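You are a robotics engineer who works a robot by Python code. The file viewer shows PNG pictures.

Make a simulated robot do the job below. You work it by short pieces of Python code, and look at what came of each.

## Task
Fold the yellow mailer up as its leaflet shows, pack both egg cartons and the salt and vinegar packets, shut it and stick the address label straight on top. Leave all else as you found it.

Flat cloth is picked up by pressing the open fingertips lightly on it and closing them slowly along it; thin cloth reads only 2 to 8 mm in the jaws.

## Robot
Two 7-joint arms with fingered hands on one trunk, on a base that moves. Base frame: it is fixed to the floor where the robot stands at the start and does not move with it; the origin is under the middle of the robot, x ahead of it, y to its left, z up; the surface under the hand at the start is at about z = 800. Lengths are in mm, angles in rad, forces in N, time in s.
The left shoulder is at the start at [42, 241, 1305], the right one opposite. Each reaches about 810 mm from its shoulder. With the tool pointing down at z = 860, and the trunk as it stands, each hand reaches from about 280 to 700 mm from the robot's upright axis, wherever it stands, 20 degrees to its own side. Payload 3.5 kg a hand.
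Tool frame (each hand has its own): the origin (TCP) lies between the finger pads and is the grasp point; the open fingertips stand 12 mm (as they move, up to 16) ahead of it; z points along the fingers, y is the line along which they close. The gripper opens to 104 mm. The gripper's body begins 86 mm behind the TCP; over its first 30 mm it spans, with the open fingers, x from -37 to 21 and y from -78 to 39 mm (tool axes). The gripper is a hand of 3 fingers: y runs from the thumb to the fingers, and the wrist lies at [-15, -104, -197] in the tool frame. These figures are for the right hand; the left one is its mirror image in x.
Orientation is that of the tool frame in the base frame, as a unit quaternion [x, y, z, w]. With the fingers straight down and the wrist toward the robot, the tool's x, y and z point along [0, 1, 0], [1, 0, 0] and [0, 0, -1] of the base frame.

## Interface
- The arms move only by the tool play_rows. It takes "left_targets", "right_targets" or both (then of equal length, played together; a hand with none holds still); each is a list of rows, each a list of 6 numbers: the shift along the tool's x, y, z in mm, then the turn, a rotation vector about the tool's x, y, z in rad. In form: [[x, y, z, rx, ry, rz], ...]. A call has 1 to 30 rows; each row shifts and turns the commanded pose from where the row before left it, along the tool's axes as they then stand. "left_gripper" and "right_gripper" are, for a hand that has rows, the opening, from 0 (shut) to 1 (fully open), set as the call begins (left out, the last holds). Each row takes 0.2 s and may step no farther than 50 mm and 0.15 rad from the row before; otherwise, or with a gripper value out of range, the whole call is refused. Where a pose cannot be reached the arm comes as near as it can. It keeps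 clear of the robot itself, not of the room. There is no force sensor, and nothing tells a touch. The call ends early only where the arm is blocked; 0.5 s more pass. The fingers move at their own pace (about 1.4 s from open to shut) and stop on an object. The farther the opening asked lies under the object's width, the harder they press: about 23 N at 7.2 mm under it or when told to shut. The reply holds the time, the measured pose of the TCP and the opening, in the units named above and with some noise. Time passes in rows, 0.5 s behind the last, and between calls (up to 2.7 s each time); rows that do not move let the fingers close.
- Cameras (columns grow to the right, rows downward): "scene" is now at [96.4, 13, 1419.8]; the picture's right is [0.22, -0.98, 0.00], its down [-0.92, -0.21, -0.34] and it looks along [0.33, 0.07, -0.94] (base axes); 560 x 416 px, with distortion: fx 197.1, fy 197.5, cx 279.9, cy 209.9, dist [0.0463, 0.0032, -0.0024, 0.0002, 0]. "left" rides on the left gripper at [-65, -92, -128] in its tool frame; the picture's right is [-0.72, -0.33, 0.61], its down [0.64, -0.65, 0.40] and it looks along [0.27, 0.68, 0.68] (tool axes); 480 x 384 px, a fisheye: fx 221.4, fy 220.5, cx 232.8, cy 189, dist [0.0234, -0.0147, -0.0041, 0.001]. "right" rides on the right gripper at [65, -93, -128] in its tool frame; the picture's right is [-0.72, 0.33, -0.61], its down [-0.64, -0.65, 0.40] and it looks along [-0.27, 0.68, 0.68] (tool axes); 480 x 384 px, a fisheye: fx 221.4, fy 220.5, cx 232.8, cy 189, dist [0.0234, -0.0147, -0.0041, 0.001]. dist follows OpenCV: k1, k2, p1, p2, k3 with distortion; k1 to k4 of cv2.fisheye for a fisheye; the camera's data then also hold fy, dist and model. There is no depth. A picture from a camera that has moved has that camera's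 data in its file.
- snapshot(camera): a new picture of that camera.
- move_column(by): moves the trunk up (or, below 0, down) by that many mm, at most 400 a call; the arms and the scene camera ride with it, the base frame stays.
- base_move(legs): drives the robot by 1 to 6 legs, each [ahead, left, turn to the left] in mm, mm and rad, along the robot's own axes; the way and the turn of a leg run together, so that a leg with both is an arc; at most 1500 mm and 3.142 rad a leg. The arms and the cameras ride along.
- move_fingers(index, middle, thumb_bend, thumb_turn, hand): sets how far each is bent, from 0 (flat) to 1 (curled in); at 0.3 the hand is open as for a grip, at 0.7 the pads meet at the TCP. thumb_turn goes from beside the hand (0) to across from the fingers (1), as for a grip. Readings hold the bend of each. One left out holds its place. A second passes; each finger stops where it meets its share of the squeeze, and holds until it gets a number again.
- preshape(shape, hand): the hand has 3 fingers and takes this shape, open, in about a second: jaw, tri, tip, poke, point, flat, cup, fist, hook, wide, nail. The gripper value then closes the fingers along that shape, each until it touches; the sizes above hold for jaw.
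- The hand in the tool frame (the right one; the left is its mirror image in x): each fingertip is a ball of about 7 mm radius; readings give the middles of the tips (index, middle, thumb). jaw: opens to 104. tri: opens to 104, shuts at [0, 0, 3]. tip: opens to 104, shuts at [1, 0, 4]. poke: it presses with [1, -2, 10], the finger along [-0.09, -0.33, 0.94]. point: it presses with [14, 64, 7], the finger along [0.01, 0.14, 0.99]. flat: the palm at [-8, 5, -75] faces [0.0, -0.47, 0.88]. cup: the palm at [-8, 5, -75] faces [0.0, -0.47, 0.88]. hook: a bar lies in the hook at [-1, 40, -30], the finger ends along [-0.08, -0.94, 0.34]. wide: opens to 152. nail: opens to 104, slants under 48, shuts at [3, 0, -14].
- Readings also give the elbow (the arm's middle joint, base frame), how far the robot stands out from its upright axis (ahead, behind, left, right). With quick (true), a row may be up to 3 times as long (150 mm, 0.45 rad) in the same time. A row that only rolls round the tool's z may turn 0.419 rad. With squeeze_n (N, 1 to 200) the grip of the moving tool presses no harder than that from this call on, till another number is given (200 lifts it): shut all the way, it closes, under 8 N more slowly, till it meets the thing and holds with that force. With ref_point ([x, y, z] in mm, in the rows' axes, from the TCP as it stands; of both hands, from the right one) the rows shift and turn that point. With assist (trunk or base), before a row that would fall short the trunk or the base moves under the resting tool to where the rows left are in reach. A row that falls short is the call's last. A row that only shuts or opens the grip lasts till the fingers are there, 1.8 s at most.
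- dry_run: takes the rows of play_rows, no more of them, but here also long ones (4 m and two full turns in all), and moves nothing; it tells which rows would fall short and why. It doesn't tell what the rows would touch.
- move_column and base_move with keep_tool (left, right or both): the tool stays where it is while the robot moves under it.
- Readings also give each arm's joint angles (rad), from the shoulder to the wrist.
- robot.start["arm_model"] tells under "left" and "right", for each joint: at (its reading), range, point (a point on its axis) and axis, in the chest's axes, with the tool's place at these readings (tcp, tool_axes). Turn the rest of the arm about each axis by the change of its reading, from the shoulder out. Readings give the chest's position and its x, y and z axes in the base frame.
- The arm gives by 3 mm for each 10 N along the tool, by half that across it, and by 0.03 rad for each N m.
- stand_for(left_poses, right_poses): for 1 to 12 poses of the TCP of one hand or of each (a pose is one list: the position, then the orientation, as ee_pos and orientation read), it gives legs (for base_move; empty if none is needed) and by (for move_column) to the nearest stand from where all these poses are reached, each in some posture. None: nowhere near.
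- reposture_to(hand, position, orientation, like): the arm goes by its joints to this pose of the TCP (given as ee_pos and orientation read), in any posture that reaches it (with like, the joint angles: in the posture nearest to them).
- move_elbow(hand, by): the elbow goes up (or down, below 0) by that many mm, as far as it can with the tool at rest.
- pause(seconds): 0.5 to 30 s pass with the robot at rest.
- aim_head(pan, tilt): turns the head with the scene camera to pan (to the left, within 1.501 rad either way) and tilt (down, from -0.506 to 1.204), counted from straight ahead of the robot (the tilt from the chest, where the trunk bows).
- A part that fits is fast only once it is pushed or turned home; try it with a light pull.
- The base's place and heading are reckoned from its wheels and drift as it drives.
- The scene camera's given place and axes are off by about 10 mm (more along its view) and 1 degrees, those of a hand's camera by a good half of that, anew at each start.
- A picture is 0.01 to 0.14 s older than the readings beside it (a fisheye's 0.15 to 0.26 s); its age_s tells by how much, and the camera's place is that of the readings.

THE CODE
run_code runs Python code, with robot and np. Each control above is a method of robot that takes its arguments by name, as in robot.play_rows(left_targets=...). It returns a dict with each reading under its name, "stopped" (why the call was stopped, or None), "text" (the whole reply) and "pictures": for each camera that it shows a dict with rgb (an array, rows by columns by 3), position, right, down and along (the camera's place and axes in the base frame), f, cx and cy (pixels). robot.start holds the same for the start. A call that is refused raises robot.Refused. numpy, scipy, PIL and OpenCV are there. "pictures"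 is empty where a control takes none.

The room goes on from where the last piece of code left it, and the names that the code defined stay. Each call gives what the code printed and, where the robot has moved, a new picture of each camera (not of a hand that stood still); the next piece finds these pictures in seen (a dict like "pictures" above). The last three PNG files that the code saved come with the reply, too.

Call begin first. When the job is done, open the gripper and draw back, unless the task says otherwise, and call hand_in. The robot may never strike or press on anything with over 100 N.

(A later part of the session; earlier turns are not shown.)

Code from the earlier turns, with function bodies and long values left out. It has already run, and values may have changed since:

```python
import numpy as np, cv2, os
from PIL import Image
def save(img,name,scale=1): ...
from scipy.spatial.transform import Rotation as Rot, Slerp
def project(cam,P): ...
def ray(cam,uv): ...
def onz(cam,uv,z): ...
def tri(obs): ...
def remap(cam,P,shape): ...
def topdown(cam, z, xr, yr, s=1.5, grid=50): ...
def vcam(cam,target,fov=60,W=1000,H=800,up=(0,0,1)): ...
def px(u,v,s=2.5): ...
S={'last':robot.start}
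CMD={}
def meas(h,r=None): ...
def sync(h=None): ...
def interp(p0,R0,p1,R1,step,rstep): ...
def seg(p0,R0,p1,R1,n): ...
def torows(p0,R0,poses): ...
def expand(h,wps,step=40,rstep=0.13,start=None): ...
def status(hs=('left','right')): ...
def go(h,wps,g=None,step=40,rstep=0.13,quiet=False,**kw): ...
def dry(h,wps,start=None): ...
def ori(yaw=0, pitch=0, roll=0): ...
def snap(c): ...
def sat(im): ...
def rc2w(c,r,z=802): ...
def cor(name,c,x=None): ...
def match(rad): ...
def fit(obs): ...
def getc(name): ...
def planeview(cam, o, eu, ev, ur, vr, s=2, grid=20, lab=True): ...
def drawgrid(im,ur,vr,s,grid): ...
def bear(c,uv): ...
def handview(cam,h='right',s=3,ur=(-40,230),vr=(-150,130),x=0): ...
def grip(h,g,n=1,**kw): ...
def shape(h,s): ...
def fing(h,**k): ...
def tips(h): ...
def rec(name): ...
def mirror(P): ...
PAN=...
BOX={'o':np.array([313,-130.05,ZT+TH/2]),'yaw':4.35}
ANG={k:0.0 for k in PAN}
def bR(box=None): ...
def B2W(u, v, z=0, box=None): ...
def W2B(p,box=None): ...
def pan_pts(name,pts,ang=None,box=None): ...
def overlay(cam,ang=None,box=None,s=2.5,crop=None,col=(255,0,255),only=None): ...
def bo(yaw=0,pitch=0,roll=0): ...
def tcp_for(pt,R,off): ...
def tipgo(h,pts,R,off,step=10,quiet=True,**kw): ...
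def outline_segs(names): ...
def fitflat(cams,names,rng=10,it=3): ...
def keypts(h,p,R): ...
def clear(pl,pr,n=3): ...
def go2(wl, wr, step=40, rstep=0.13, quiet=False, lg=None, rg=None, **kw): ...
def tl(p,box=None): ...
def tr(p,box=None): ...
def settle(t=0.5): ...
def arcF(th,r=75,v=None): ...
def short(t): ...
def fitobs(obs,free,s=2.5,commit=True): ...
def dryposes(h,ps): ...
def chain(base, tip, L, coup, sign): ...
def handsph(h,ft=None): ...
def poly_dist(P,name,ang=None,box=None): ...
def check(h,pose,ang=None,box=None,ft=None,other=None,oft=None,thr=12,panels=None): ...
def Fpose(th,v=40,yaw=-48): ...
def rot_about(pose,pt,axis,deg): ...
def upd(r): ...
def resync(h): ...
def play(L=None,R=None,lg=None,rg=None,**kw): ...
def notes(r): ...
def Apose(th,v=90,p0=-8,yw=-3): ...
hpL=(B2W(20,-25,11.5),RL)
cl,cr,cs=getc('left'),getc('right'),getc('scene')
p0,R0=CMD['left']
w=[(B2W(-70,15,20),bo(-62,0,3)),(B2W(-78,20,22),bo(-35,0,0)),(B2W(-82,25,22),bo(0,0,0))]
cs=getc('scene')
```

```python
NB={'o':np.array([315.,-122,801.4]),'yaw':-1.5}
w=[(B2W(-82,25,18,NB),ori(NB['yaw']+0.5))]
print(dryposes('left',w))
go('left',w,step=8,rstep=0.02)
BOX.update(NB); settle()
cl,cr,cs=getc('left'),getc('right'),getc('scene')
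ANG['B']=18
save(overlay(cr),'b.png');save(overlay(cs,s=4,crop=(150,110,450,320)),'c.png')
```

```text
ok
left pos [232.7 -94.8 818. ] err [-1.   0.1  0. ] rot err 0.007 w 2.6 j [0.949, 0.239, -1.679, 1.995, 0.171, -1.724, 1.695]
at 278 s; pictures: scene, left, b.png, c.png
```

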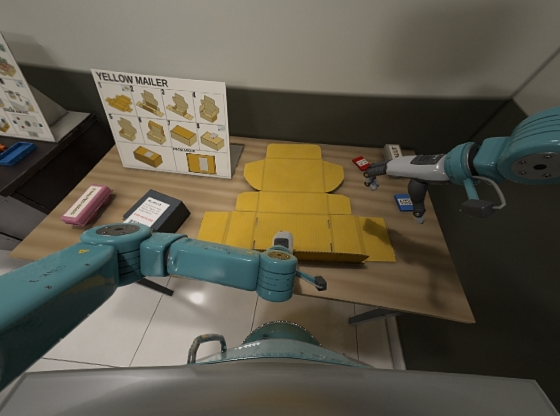

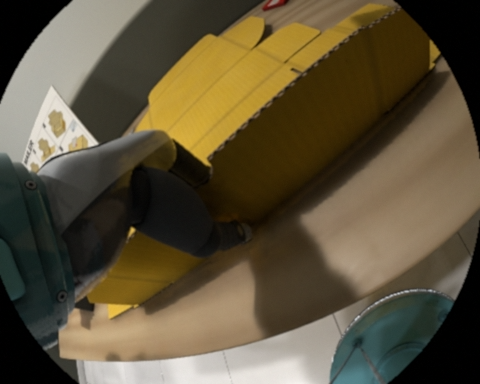

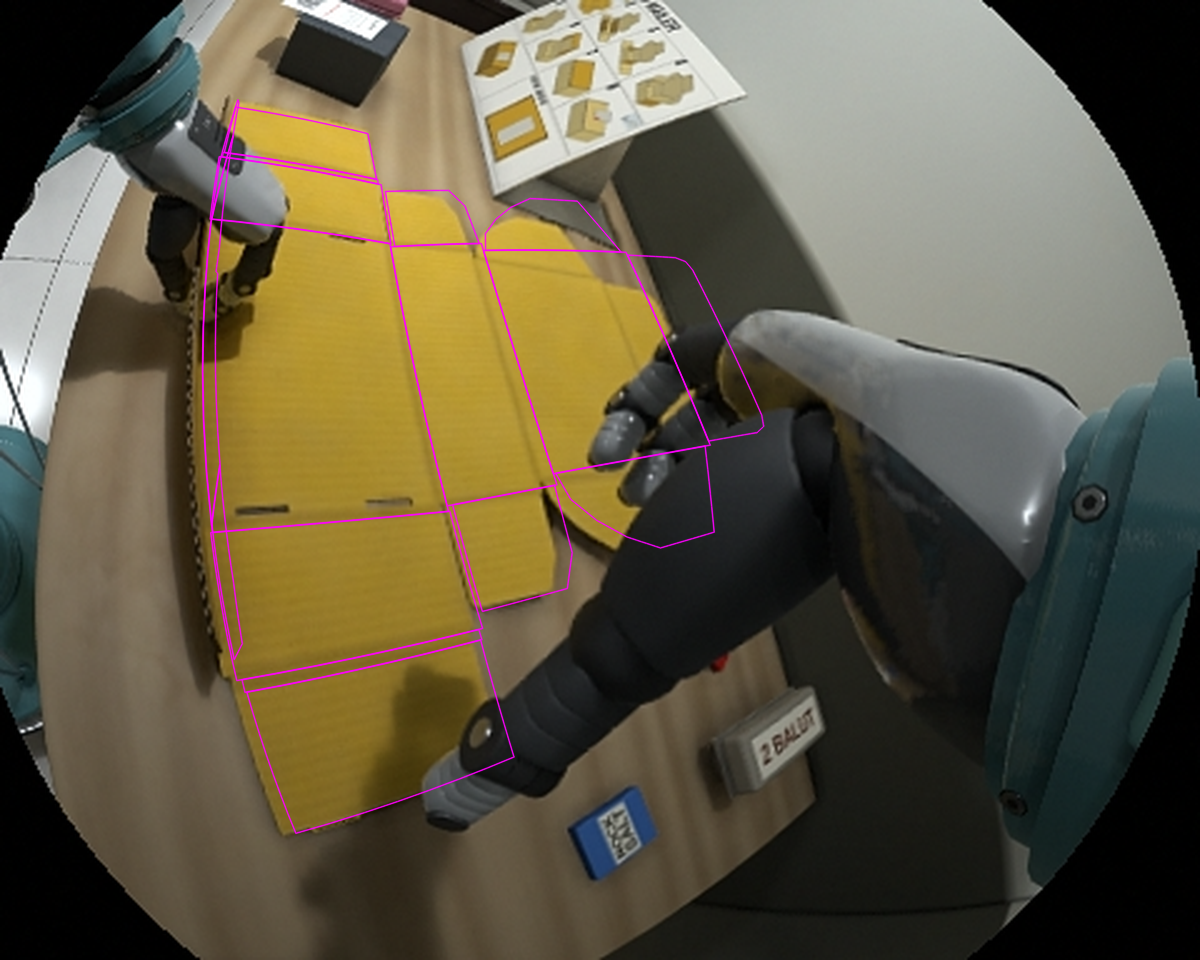

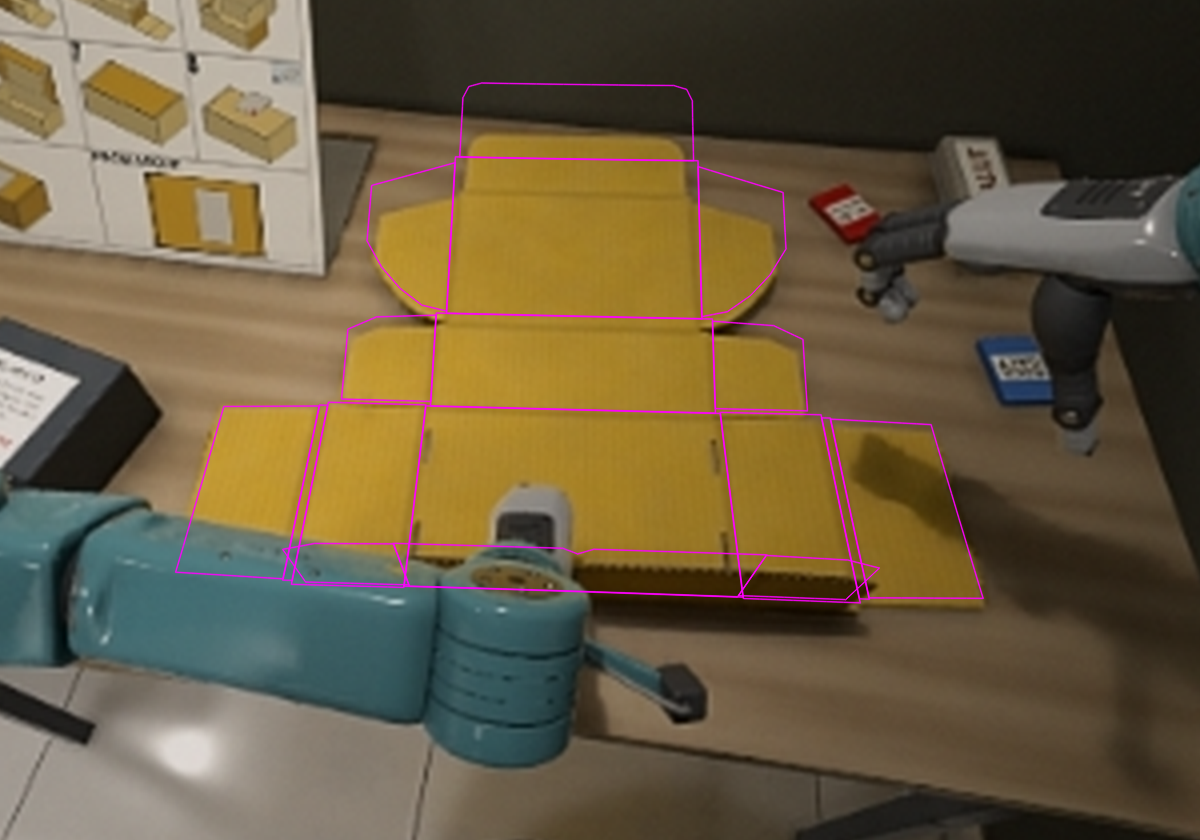

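```python
def pan_pts(name,pts,ang=None,box=None):
    ang=ang or ANG; box=box or BOX
    P=np.array([(p[0],p[1],p[2] if len(p)>2 else 0.) for p in pts],float)
    k=name
    while PAN[k][0] is not None:
        (hu,hv),(au,av)=PAN[k][1]; h=np.array([hu,hv,0.])
        P=Rot.from_rotvec(np.array([au,av,0.])*np.radians(ang[k])).apply(P-h)+h
        k=PAN[k][0]
    t=ang.get('tilt',0)
    if t:
        h=np.array([79. if t>0 else -79.,0,0]); P=Rot.from_euler('y',t,degrees=True).apply(P-h)+h
    return box['o']+bR(box).apply(P)
ANG['tilt']=2.0
def s4(x,y): return (x+600,y+440)
fitobs([(cr,'IR',(-73,-294,1.4),(284,835)),(cr,'base',(42,-116.5,1.4),(389,502)),(cr,'base',(-42,-116.5,1.4),(262,510)),(cr,'base',(42,116.5,1.4),(347,237)),(cr,'IL',(73,294,1.4),(368,131)),
        (cs,'IR',(-73,-294,1.4),s4(984,606),4),(cs,'IL',(73,294,1.4),s4(222,406),4),(cs,'IR',(73,-294,1.4),s4(932,427),4),
        (cs,'dL',(285,186,1.4),s4(379,213),4),(cs,'dR',(285,-186,1.4),s4(772,227),4),(cs,'lid',(316,-111,1.4),s4(688,197),4),(cr,'dL',(285,186,1.4),(563,226)),(cr,'lid',(316,111,1.4),(607,286)),
        (cr,'eBR',(146,-196,1.4),(556,560)),(cr,'eBR',(83,-196,1.4),(477,607)),(cr,'eBL',(146,196,1.4),(441,196)),(cr,'B',(163,-118,1.4),(541,487)),
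        (cs,'eFR',(-146,-196),s4(876,586),4),(cr,'eFR',(-146,-196),(222,660))],['x','y','yaw','tilt','B','lid','F'])
save(overlay(cr),'b.png');save(overlay(cl),'a.png')
```

```text
{'x': 310.4, 'y': -120.5, 'yaw': -1.9, 'tilt': -1.0, 'B': 5.0, 'lid': -1.0, 'F': 87.2} res [ 0.7  0.7  0.7  0.6  1.   0.1  0.5  0.5  0.2  1.2  0.3  1.8  3.3 12.6  1.3  0.8  1.2  1.4  7.2]
at 278 s; pictures: b.png, a.png
```

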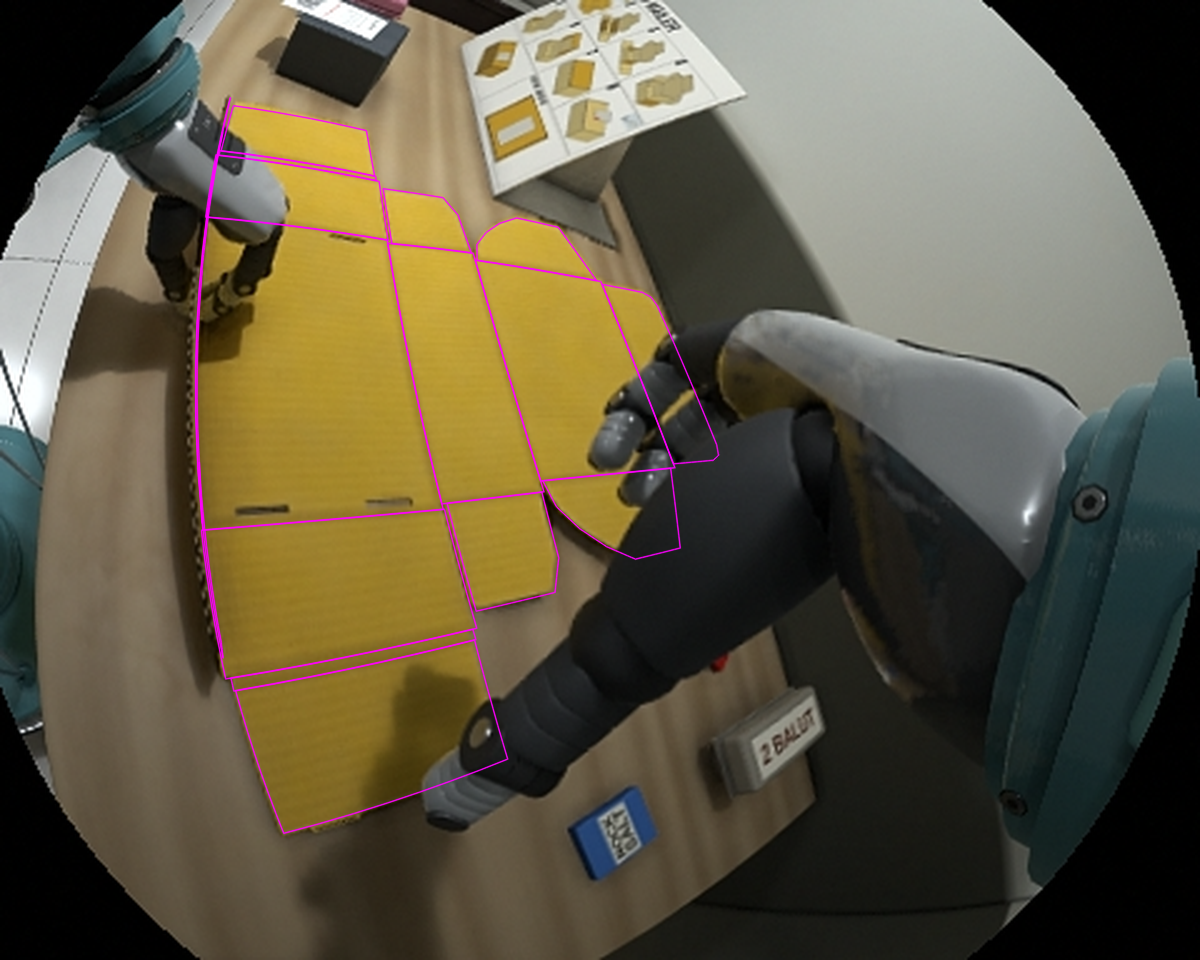

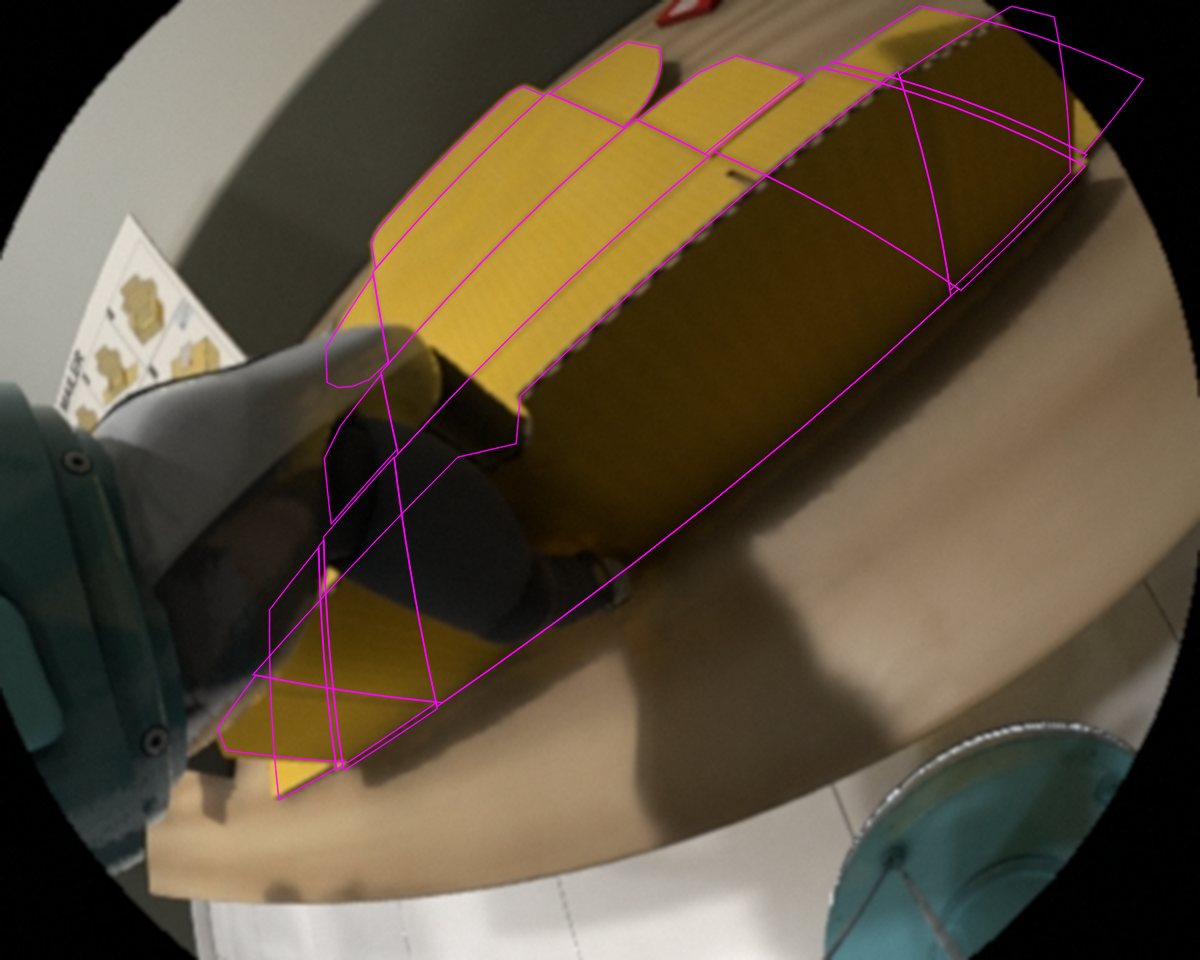

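```python
c0=getc('right'); settle(20); c1=getc('right')
d=np.abs(c0['rgb'].astype(int)-c1['rgb'].astype(int)).sum(2)
save(np.hstack([overlay(c1,s=3,crop=(150,60,330,260)),np.array(Image.fromarray(np.clip(d[60:260,150:330]*2,0,255).astype(np.uint8)).resize((540,600)).convert('RGB'))]),'a.png')
```

```text
at 298 s; pictures: scene, a.png
```

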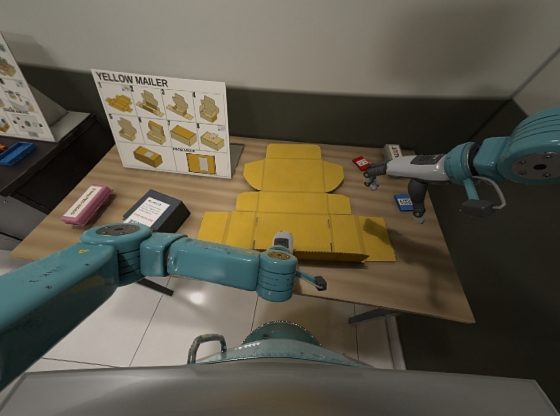

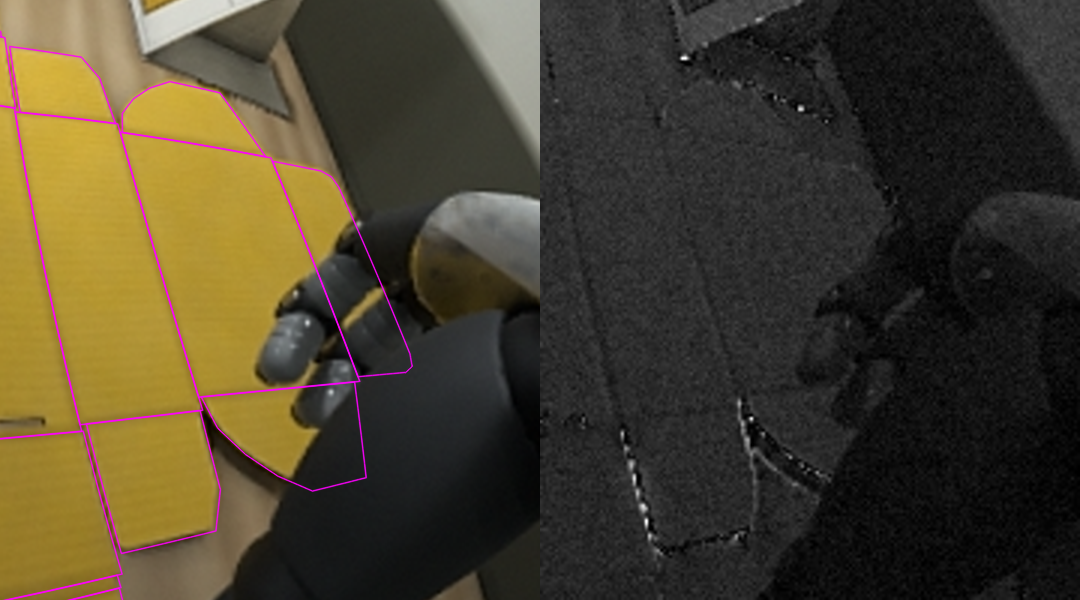

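```python
ANG['tilt']=0; ANG['F']=85
shape('right','jaw'); grip('right',0.35)
PL0=CMD['left']; print(W2B(PL0[0]))
evw=bR().apply([0,1,0]); hingeB=B2W(79,0,2.8)
def Apose(th,k=0.85):
    p,_=rot_about(PL0,hingeB,evw,th); return (p,rot_about(PL0,hingeB,evw,k*th)[1])
print(dryposes('left',[Apose(t) for t in range(4,65,4)]))
hp=(B2W(122,5,10),bo(85,0,10)); print(dryposes('right',[hp]))
for t in (50,58,64): print(t,check('right',rot_about(hp,hingeB,evw,-t),thr=25,panels=['F','eFR','base','SR']),check('left',Apose(t),other=hp,panels=['lid']))
```

```text
[-77.5  23.2  18. ]
ok
ok
50 {} {'hands palm/palm': 61.7}
58 {'cam-F': 14.0, 'camarm-F': 23.7} {'hands idx1/palm': 47.8}
64 {'cam-F': 5.8, 'camarm-F': 14.7, 'cam-eFR': 20.9} {'hands idx1/palm': 38.7}
at 301 s; pictures: scene, right
```

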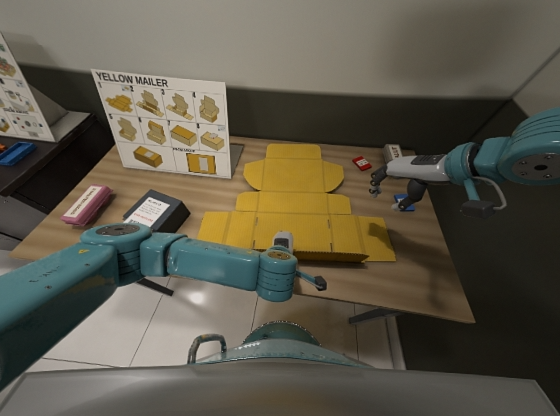

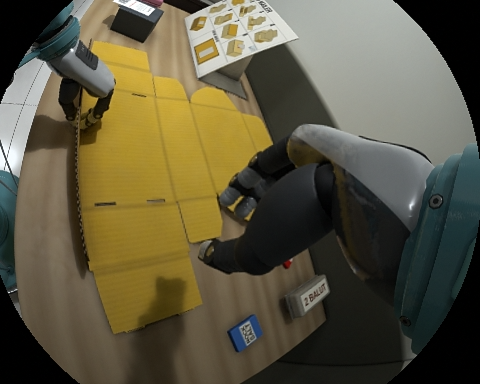

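```python
play(L=[Apose(t) for t in (2,4,6)])
go('right',[(hp[0]+[0,0,70],hp[1]),(hp[0]+[0,0,16],hp[1],15),(*hp,4)])
play(L=[Apose(t) for t in range(8,63,3)]); status()
play(L=[Apose(t) for t in range(59,43,-3)])
go('right',[(hp[0]+[0,0,15],hp[1],6),(B2W(135,-60,80),bo(80,0,5)),(B2W(120,-250,150),bo(70)),(B2W(60,-250,200),bo(40))],quiet=True)
play(L=[Apose(t) for t in range(40,-1,-3)]+[Apose(0)]); status()
settle()
cl,cr,cs=getc('left'),getc('right'),getc('scene')
ANG['B']=30;ANG['lid']=-1
save(overlay(cr),'b.png');save(overlay(cs,s=4,crop=(150,110,450,320)),'c.png')
```

```text
right pos [ 434.5 -118.8  815.7] err [2.  0.7 5.7] rot err 0.010 w 36.1 j [1.255, 0.068, -1.433, 0.489, 1.988, -1.105, -1.241]
left pos [326.1 -96.4 947. ] err [-4.   1.6 -1.1] rot err 0.009 w 1.3 j [1.407, -0.019, -1.325, 0.958, 1.424, -1.789, 0.946]
right pos [ 435.6 -120.4  818.8] err [ 3.1 -0.9  8.8] rot err 0.013 w 36.0 j [1.258, 0.079, -1.433, 0.504, 1.988, -1.107, -1.236]
left pos [232.1 -93.4 818.1] err [-1.6  1.5  0.1] rot err 0.003 w 2.2 j [1.162, 0.195, -1.881, 1.997, 0.33, -1.67, 1.915]
right pos [ 364.  -374.8 1001.8] err [ 1.7 -2.5  1.8] rot err 0.005 w 37.1 j [1.536, 1.278, -1.485, 1.967, 1.492, -0.894, 0.028]
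at 320 s; pictures: scene, right, b.png, c.png
```

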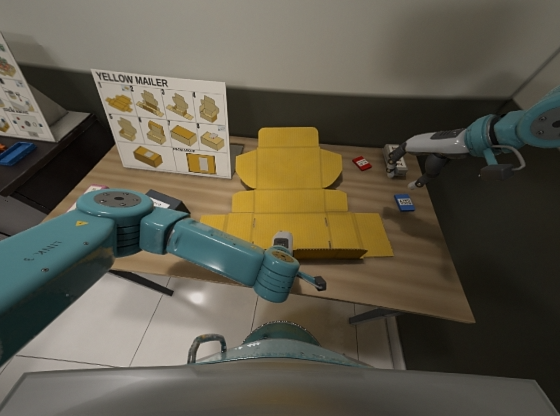

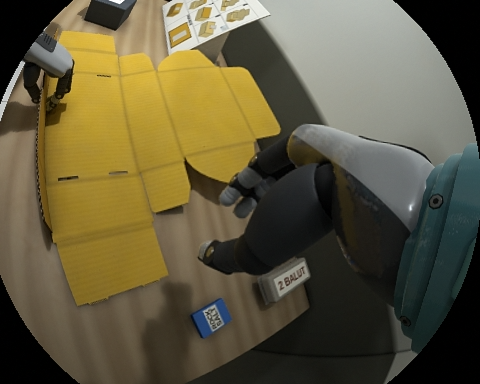

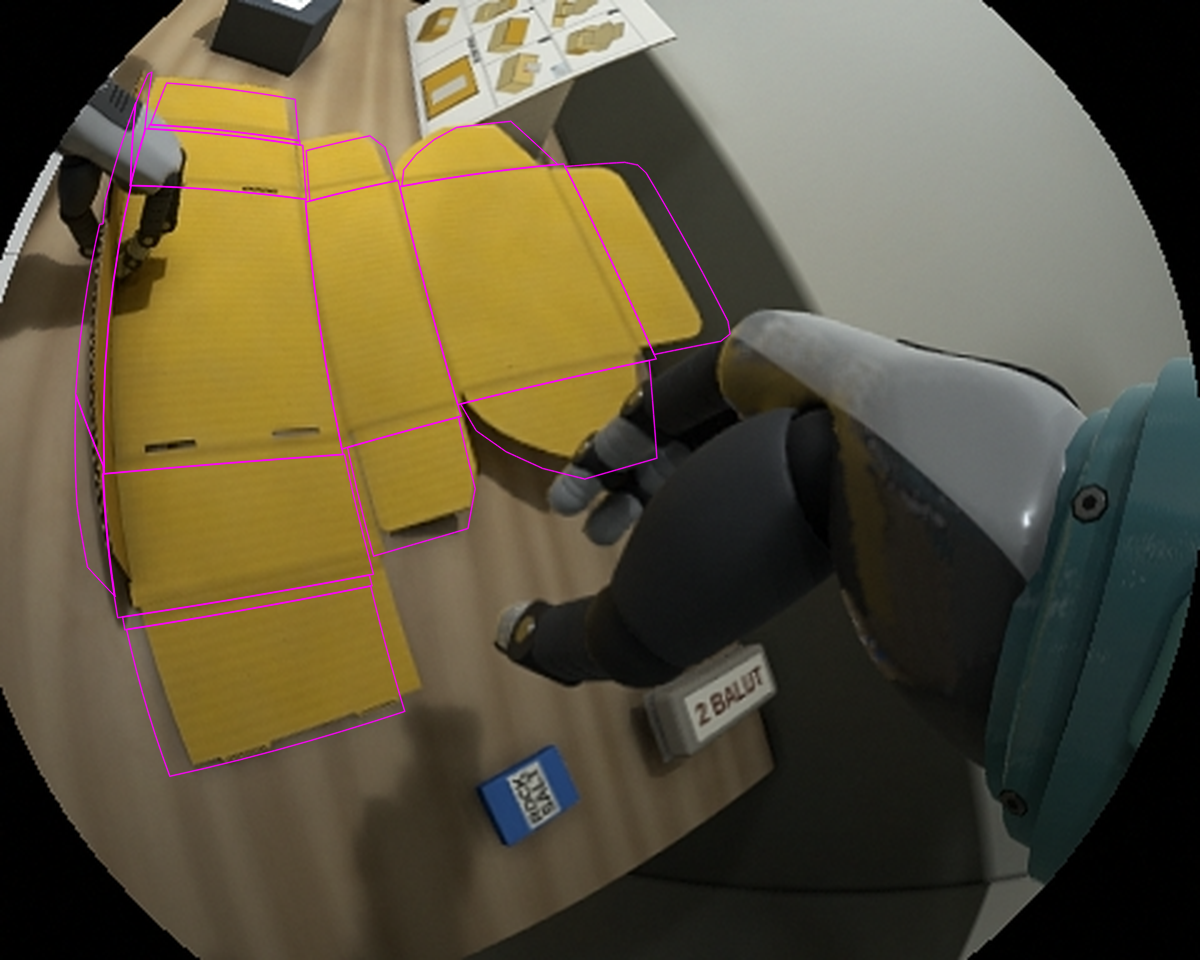

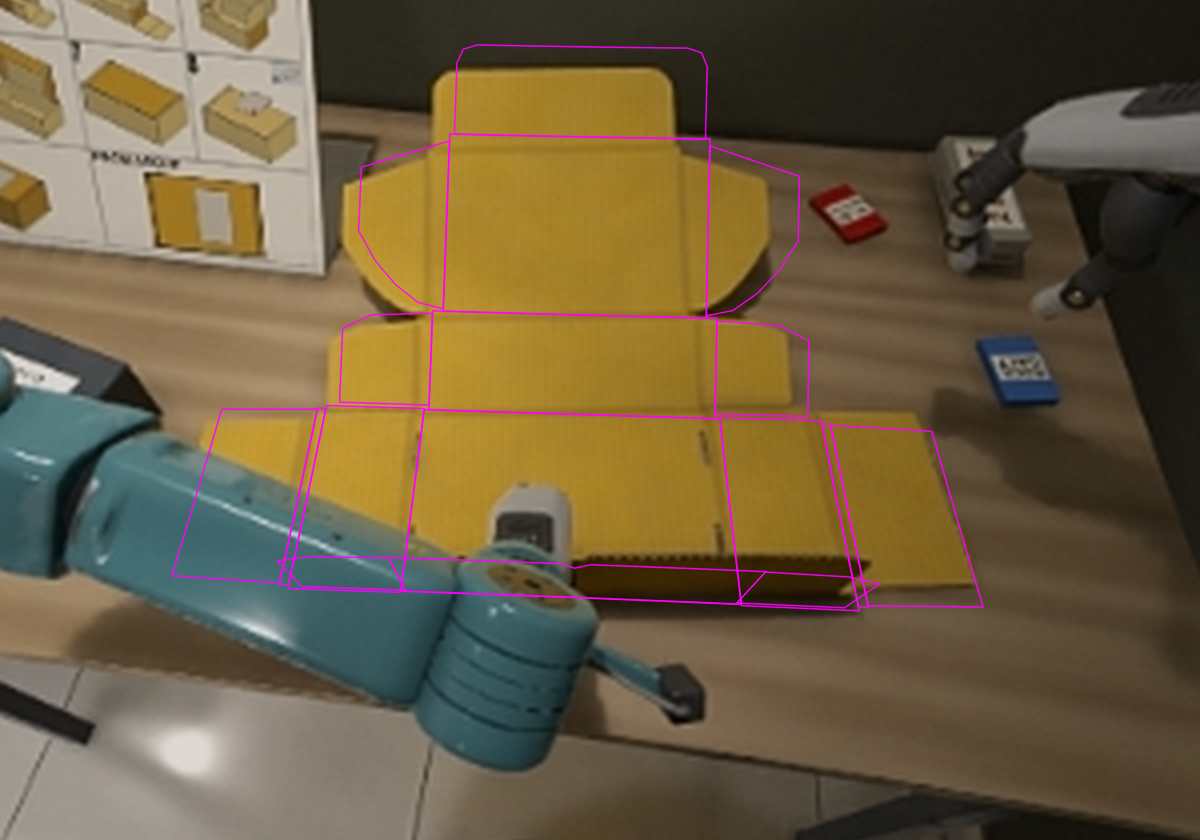

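```python
fitobs([(cr,'IR',(-73,-294,1.4),(194,766)),(cr,'IR',(73,-294,1.4),(421,690)),(cr,'base',(42,-116.5,1.4),(296,431)),(cr,'base',(-42,-116.5,1.4),(171,445)),(cr,'base',(42,116.5,1.4),(260,189)),
        (cs,'IR',(-73,-294,1.4),s4(974,584),4),(cs,'IL',(73,294,1.4),s4(204,424),4),(cs,'IR',(73,-294,1.4),s4(916,413),4),
        (cs,'dL',(285,186,1.4),s4(344,184),4),(cs,'dR',(285,-186,1.4),s4(767,180),4),(cs,'lid',(316,-111,1.4),s4(680,150),4),(cr,'dL',(285,186,1.4),(497,124)),(cr,'lid',(316,-111,1.4),(641,349)),
        (cr,'eBR',(83,-196,1.4),(390,531)),(cr,'B',(163,-118,1.4),(460,394)),
        (cs,'eFR',(-146,-196),s4(871,563),4)],['x','y','yaw','tilt','B','lid','F'])
shape('right','hook'); fing('right',thumb_turn=1.0,thumb_bend=0.05,index=0.56,middle=0.56); settle(2)
FT=np.array(S['last']['right_fingertips']);print(FT,S['last']['right_bend'])
HK=(FT[0]+FT[1])/2
def lidang(B): # lid crease flex under the push
    return np.interp(B,[25,50,130],[-1,13,21])
def Bpose(B,lid=None,v=-142,uu=288,off=9.0,yaw=0):
    lid=lidang(B) if lid is None else lid
    ang={**ANG,'B':B,'lid':lid,'tilt':0}
    p=pan_pts('dR',[(uu,v,-off)],ang)[0]
    R_=bo(yaw,np.interp(B+lid,[25,70,150],[0,8,-22]))
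    return (tcp_for(p,R_,HK),R_),ang
hpL=(B2W(20,-20,11.5),bo(-70,0,6))
for B in (25,35,50,70,85,95):
    q,ang=Bpose(B); print(B,check('right',q,ang,other=hpL),check('left',hpL,ang,panels=['B','lid','T','dL','F']))
q0,_=Bpose(25); pre=[(q0[0]+[35,0,70],q0[1]),(q0[0]+[35,0,-6],q0[1]),(q0[0]+[0,0,-6],q0[1])]
print(dryposes('right',pre+[Bpose(B)[0] for B in range(25,100,5)]))
```

```text
{'x': 311.4, 'y': -113.8, 'yaw': 1.0, 'tilt': 1.3, 'B': 30.3, 'lid': -9.1, 'F': 85.0} res [0.8 1.2 0.6 0.3 0.6 0.3 0.7 0.5 0.7 0.7 0.9 0.9 1.2 3.5 1.  0.4]
[[  6.   24.7   5. ]
 [-11.7  24.3   3.5]
 [ 23.5 -77.8  -8.9]] [0.56, 0.56, 0.03, 0.86]
25 {'idx2-dR': -6.7, 'idx3-dR': -6.2, 'mid3-dR': -2.7, 'mid2-dR': -0.9, 'idx2-lid': 11.7, 'hands th3/mid1': 131.7} {'idx3-table': 1.0}
35 {'idx2-dR': -3.0, 'idx3-dR': -2.5, 'mid3-dR': -0.8, 'mid2-dR': 1.9, 'idx2-lid': 11.0, 'hands th3/palm': 115.6} {'idx3-table': 1.0}
50 {'mid3-dR': -0.2, 'idx3-dR': 1.0, 'idx2-dR': 2.5, 'mid2-dR': 6.1, 'hands th3/palm': 99.9} {'idx3-table': 1.0}
70 {'mid3-dR': 0.1, 'idx3-dR': 0.7, 'idx2-dR': 9.4, 'palm-T': 9.7, 'mid2-dR': 11.4, 'idx1-T': 11.5, 'hands th3/palm': 115.0} {'idx3-table': 1.0}
85 {'mid3-dR': 0.4, 'idx3-dR': 0.4, 'hands idx3/palm': 126.7} {'idx3-table': 1.0}
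95 {'idx3-dR': 0.2, 'mid3-dR': 0.6, 'th1-T': 9.0, 'hands idx3/palm': 116.8} {'wrist-lid': -5.3, 'wrist-T': -5.2, 'idx3-table': 1.0, 'wrist-dL': 8.6}
ok
at 324 s; pictures: scene, right
```

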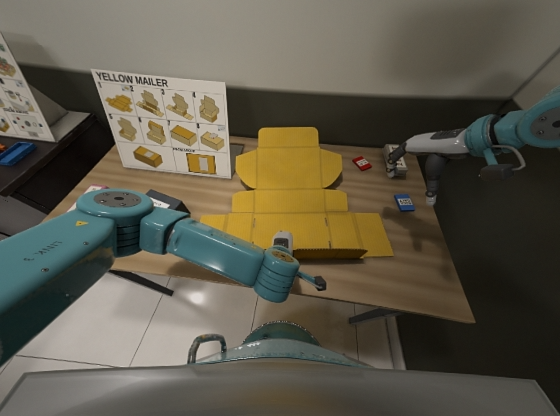

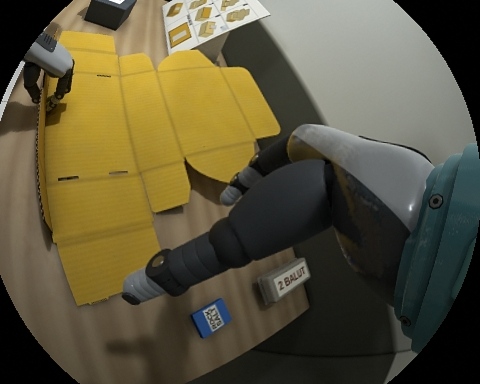

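```python
shape('right','hook'); fing('right',thumb_turn=1.0,thumb_bend=0.05); settle(3)
FT=np.array(S['last']['right_fingertips']);print(FT,S['last']['right_bend'])
HK=FT[0].copy()
def lidang(B): return np.interp(B,[30,50,130],[-9,7,17])
def Bpose(B,lid=None,v=-134,uu=292,off=9.0,yaw=0):
    lid=lidang(B) if lid is None else lid
    ang={**ANG,'B':B,'lid':lid,'tilt':0}
    p=pan_pts('dR',[(uu,v,-off)],ang)[0]
    R_=bo(yaw,np.interp(B+lid,[21,70,150],[-5,8,-22]))
    return (tcp_for(p,R_,HK),R_),ang
hpL=(B2W(12,-20,11.5),bo(-70,0,12))
for B in (30,35,50,70,85,95):
    q,ang=Bpose(B); print(B,check('right',q,ang,other=hpL),check('left',hpL,ang,panels=['B','lid','T','dL','F']))
q0,_=Bpose(30); pre=[(q0[0]+[35,0,70],q0[1]),(q0[0]+[35,0,-8],q0[1]),(q0[0]+[0,0,-8],q0[1])]
for q in pre: print(check('right',q))
print(dryposes('right',pre+[Bpose(B)[0] for B in range(30,100,5)]))
```

```text
[[  7.9  32.7 -17.6]
 [-10.2  37.6  -9.8]
 [  1.3 -76.4  -6.7]] [0.59, 0.52, 0.0, 1.0]
30 {'idx3-dR': 0.4, 'idx2-dR': 5.4, 'mid3-dR': 9.6, 'hands cam/palm': 146.2} {'idx3-table': 0.2}
35 {'idx3-dR': 0.4, 'idx2-dR': 7.1, 'mid3-dR': 9.6, 'hands th3/mid1': 143.0} {'idx3-table': 0.2}
50 {'idx3-dR': 0.4, 'mid3-dR': 9.0, 'idx2-dR': 11.7, 'hands th3/palm': 114.8} {'idx3-table': 0.2}
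70 {'idx3-dR': 0.4, 'mid3-dR': 7.1, 'hands th3/palm': 109.3} {'idx3-table': 0.2}
85 {'idx3-dR': 0.4, 'mid3-dR': 4.1, 'palm-T': 11.8, 'hands th3/palm': 125.4} {'idx3-table': 0.2}
95 {'idx3-dR': 0.4, 'mid3-dR': 1.7, 'th1-T': 12.0, 'hands idx3/palm': 124.4} {'idx3-table': 0.2}
{}
{'th3-dR': 2.9}
{'idx3-dR': 4.0, 'idx2-dR': 6.4, 'idx1-dR': 10.8}
ok
at 330 s; pictures: scene, right
```

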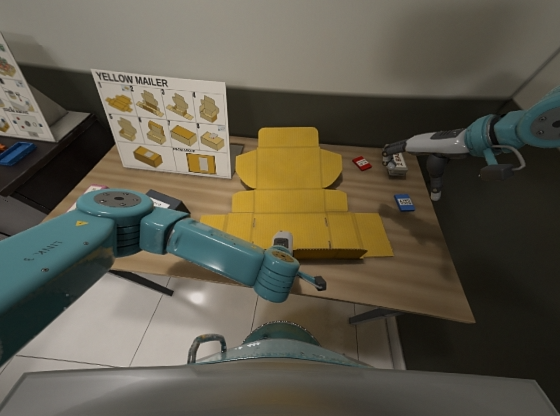

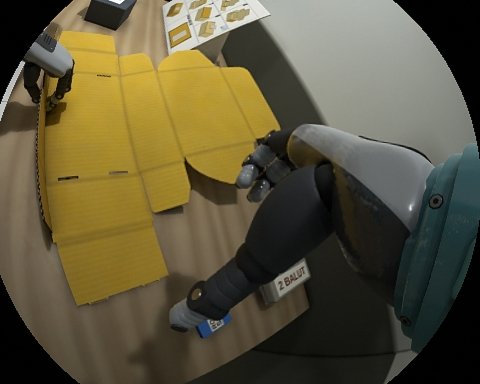

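```python
q0,_=Bpose(30,uu=290)
go('right',[(q0[0]+[10,-20,90],q0[1]),(q0[0]+[31,0,40],q0[1],25),(q0[0]+[31,0,-5],q0[1],12)])
settle(); c1=getc('right')
go('right',[(q0[0]+[0,0,-7],q0[1],8),(q0[0]+[0,0,2],q0[1],4)])
settle(); cr=getc('right')
save(overlay(c1),'a.png'); save(overlay(cr),'b.png')
```

```text
right pos [ 584.  -253.7  861.1] err [-0.3 -2.2  0.3] rot err 0.002 w 95.1 j [1.384, 0.129, -1.47, 0.471, 1.141, -0.815, 0.445]
right pos [ 553.3 -255.5  869.5] err [-0.  -4.   1.7] rot err 0.002 w 95.1 j [1.415, 0.337, -1.6, 0.911, 1.056, -0.88, 0.752]
at 335 s; pictures: scene, right, a.png, b.png
```

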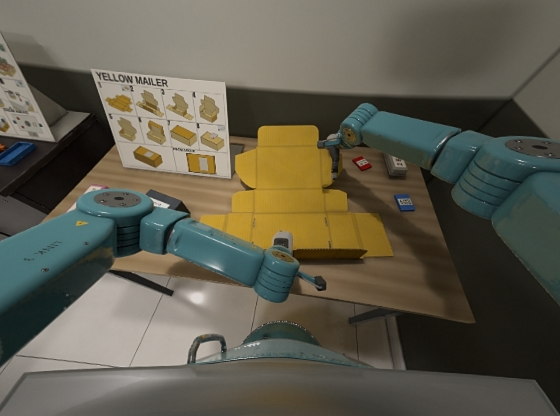

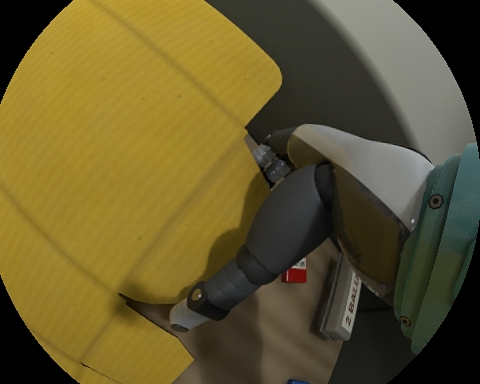

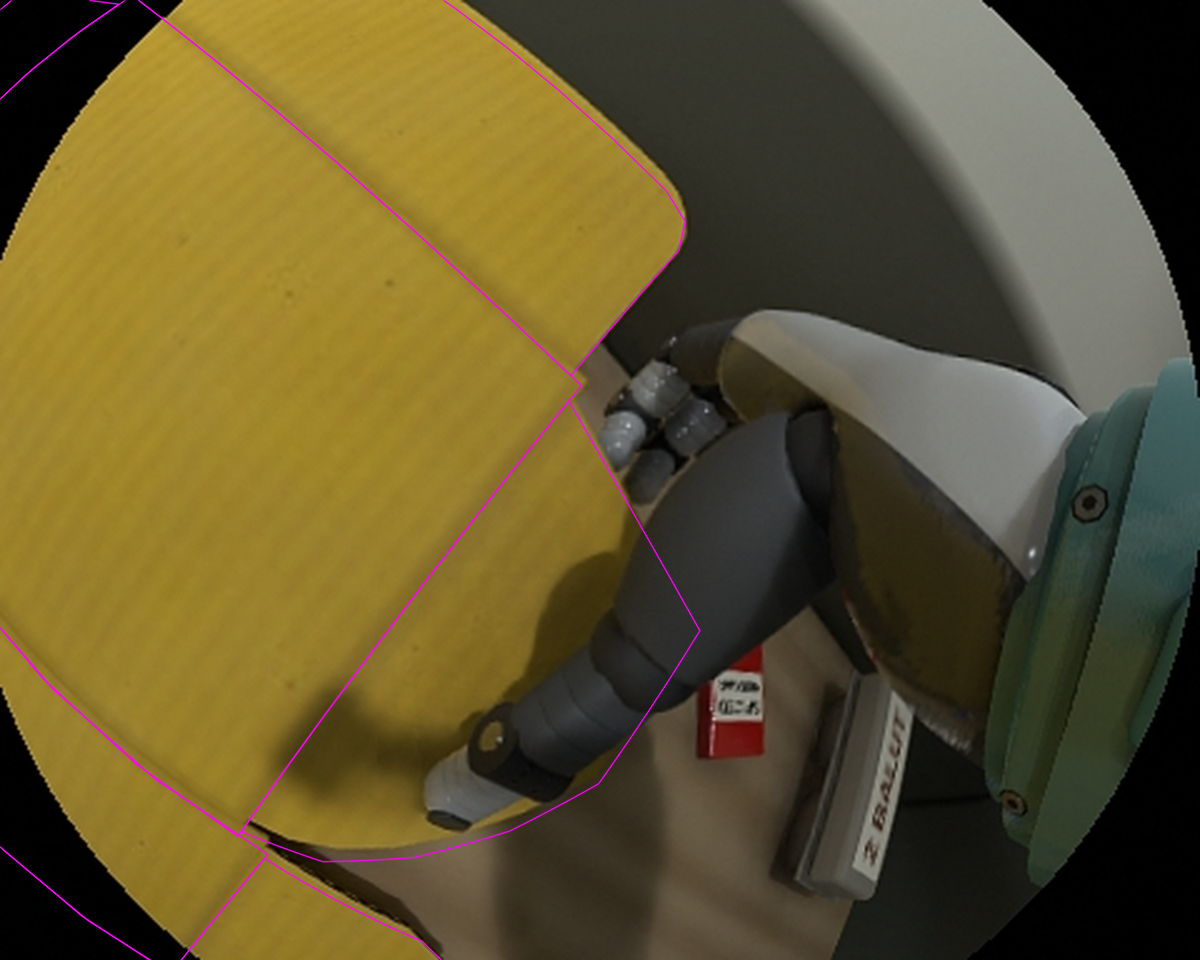

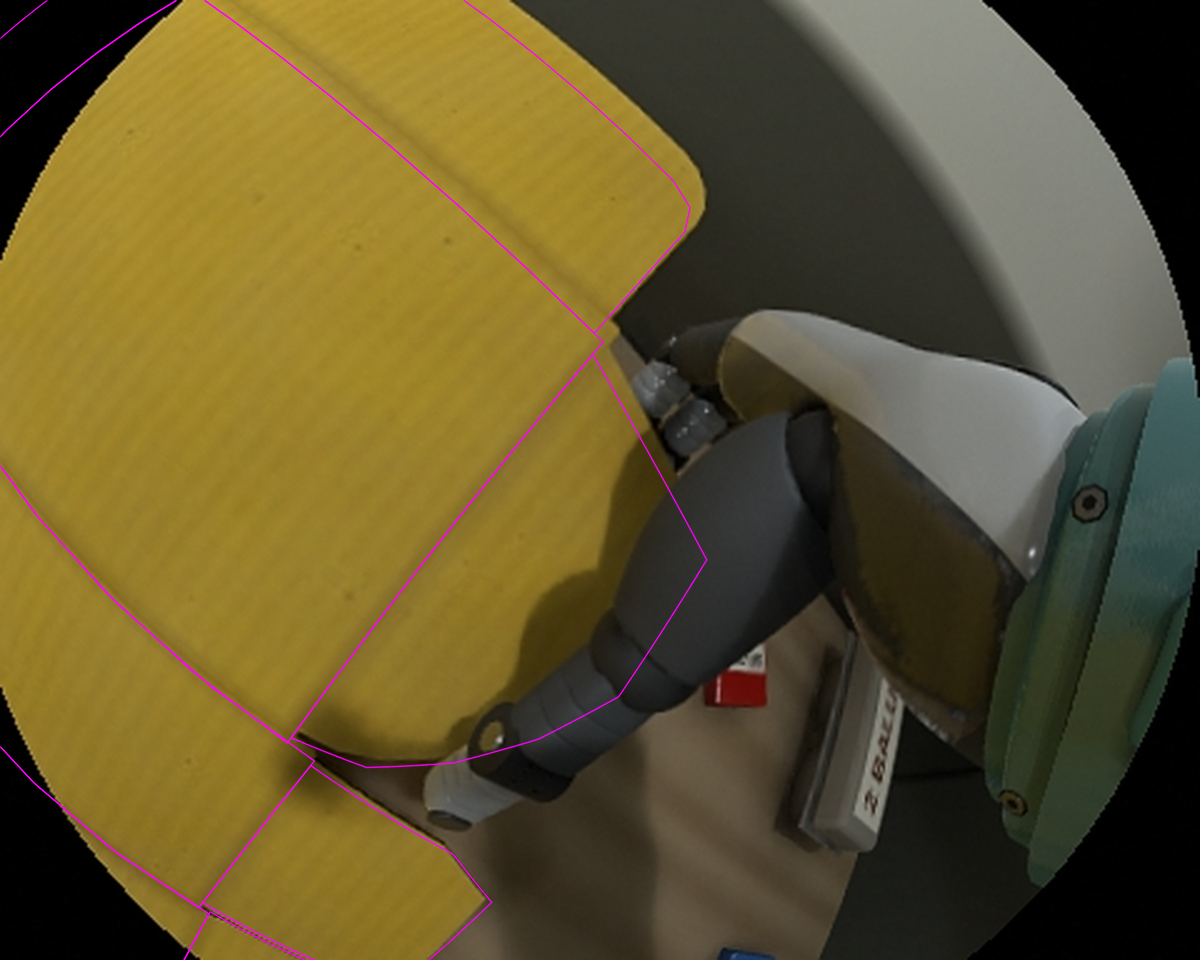

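```python
grip('left',0.5)
go('left',[(PL0[0]+[2,0,105],PL0[1],15)])
settle(); cl,cs=getc('left'),getc('scene')
ANG['lid']=-6
save(overlay(cl),'a.png'); save(overlay(cs,s=4,crop=(150,110,450,320)),'c.png')
```

```text
left pos [234.  -94.2 922.5] err [-1.7  0.7 -0.5] rot err 0.006 w 51.0 j [1.307, 0.188, -1.676, 2.194, 0.562, -1.881, 1.871]
at 340 s; pictures: scene, left, a.png, c.png
```

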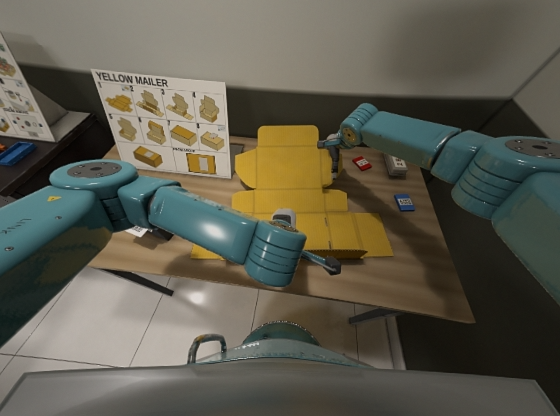

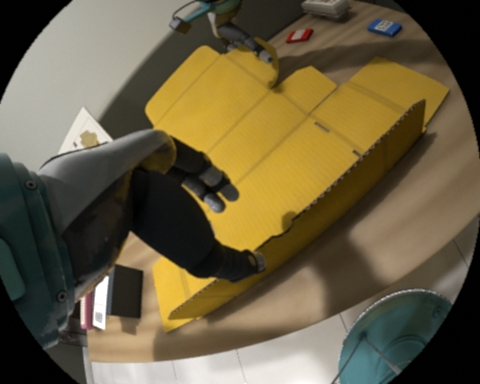

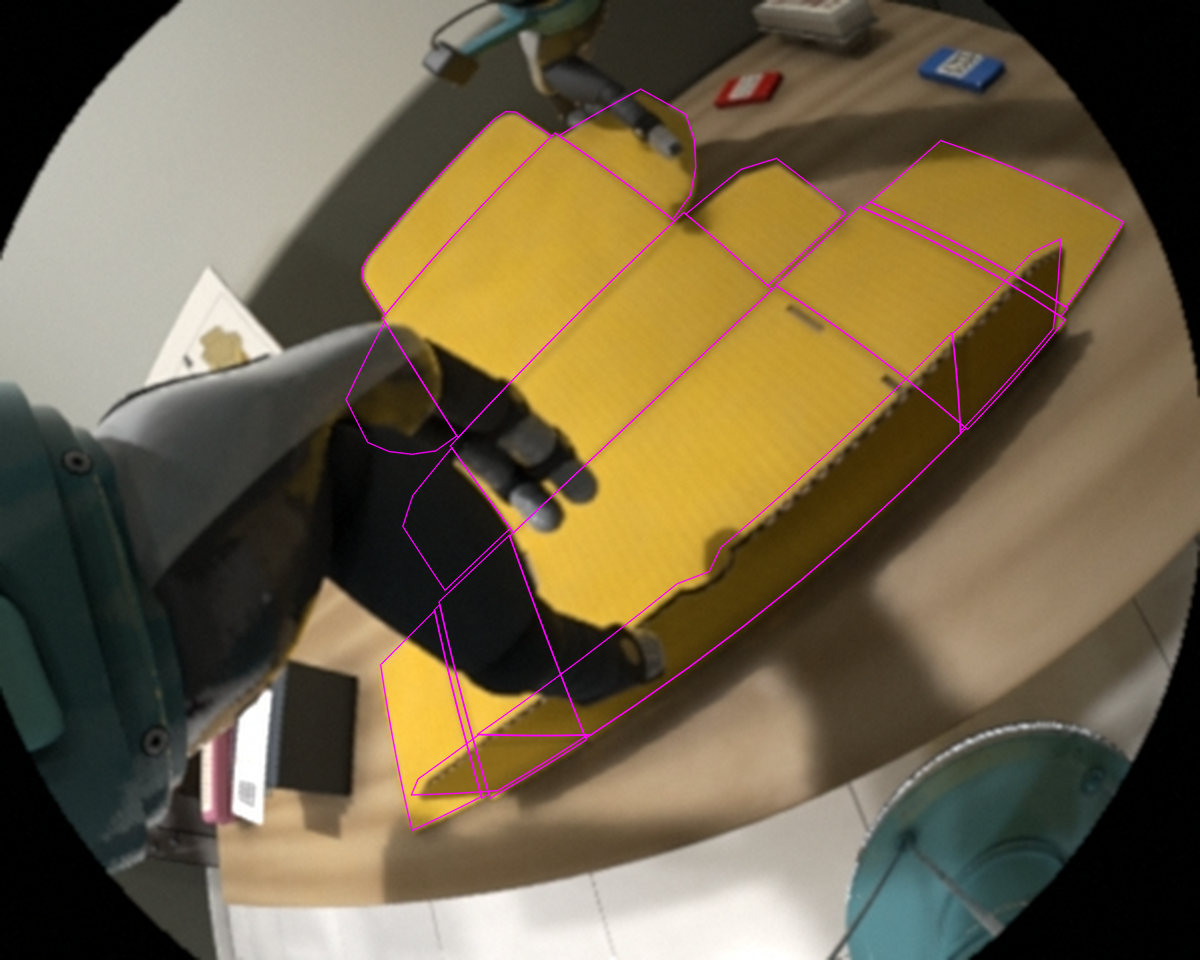

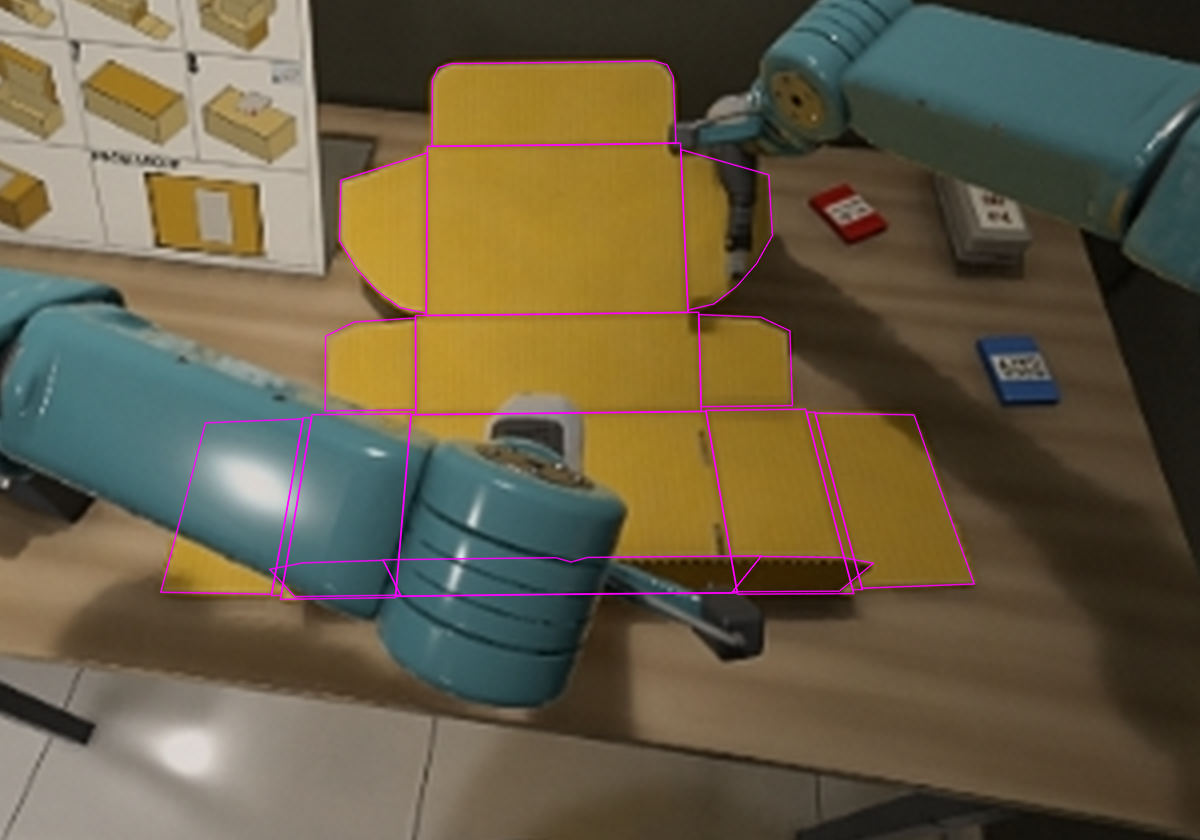

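```python
ANG['F']=82;ANG['tilt']=0
hpL=(B2W(12,-25,11),bo(-70,0,12))
w=[(hpL[0]+[0,0,110],hpL[1]),(hpL[0]+[0,0,12],hpL[1],20),(*hpL,4)]
print(dryposes('left',w),check('left',hpL,thr=15))
go('left',w)
play(R=[Bpose(B,uu=290)[0] for B in range(32,61,3)]); status()
settle(); c1=getc('right')
play(R=[Bpose(B,uu=290)[0] for B in range(62,93,3)]); status()
settle(); cl,cr,cs=getc('left'),getc('right'),getc('scene')
ang=Bpose(92)[1]
save(overlay(c1,Bpose(59)[1]),'a.png');save(overlay(cr,ang),'b.png'); save(overlay(cl,ang),'c.png')
```

```text
Traceback (most recent call last):
  File "code71", line 5, in <module>
    print(dryposes('left',w),check('left',hpL,thr=15))
          ~~~~~~~~^^^^^^^^^^
  File "code43", line 4, in dryposes
    return short(robot.dry_run(**{h+'_targets':torows(*CMD[h],ps)})['text'])
                                               ~~~~~~^^^^^^^^^^^^
  File "code3", line 25, in torows
    for p,R in poses:
        ^^^
ValueError: too many values to unpack (expected 2)
at 340 s; pictures: none, as the robot has not moved
```

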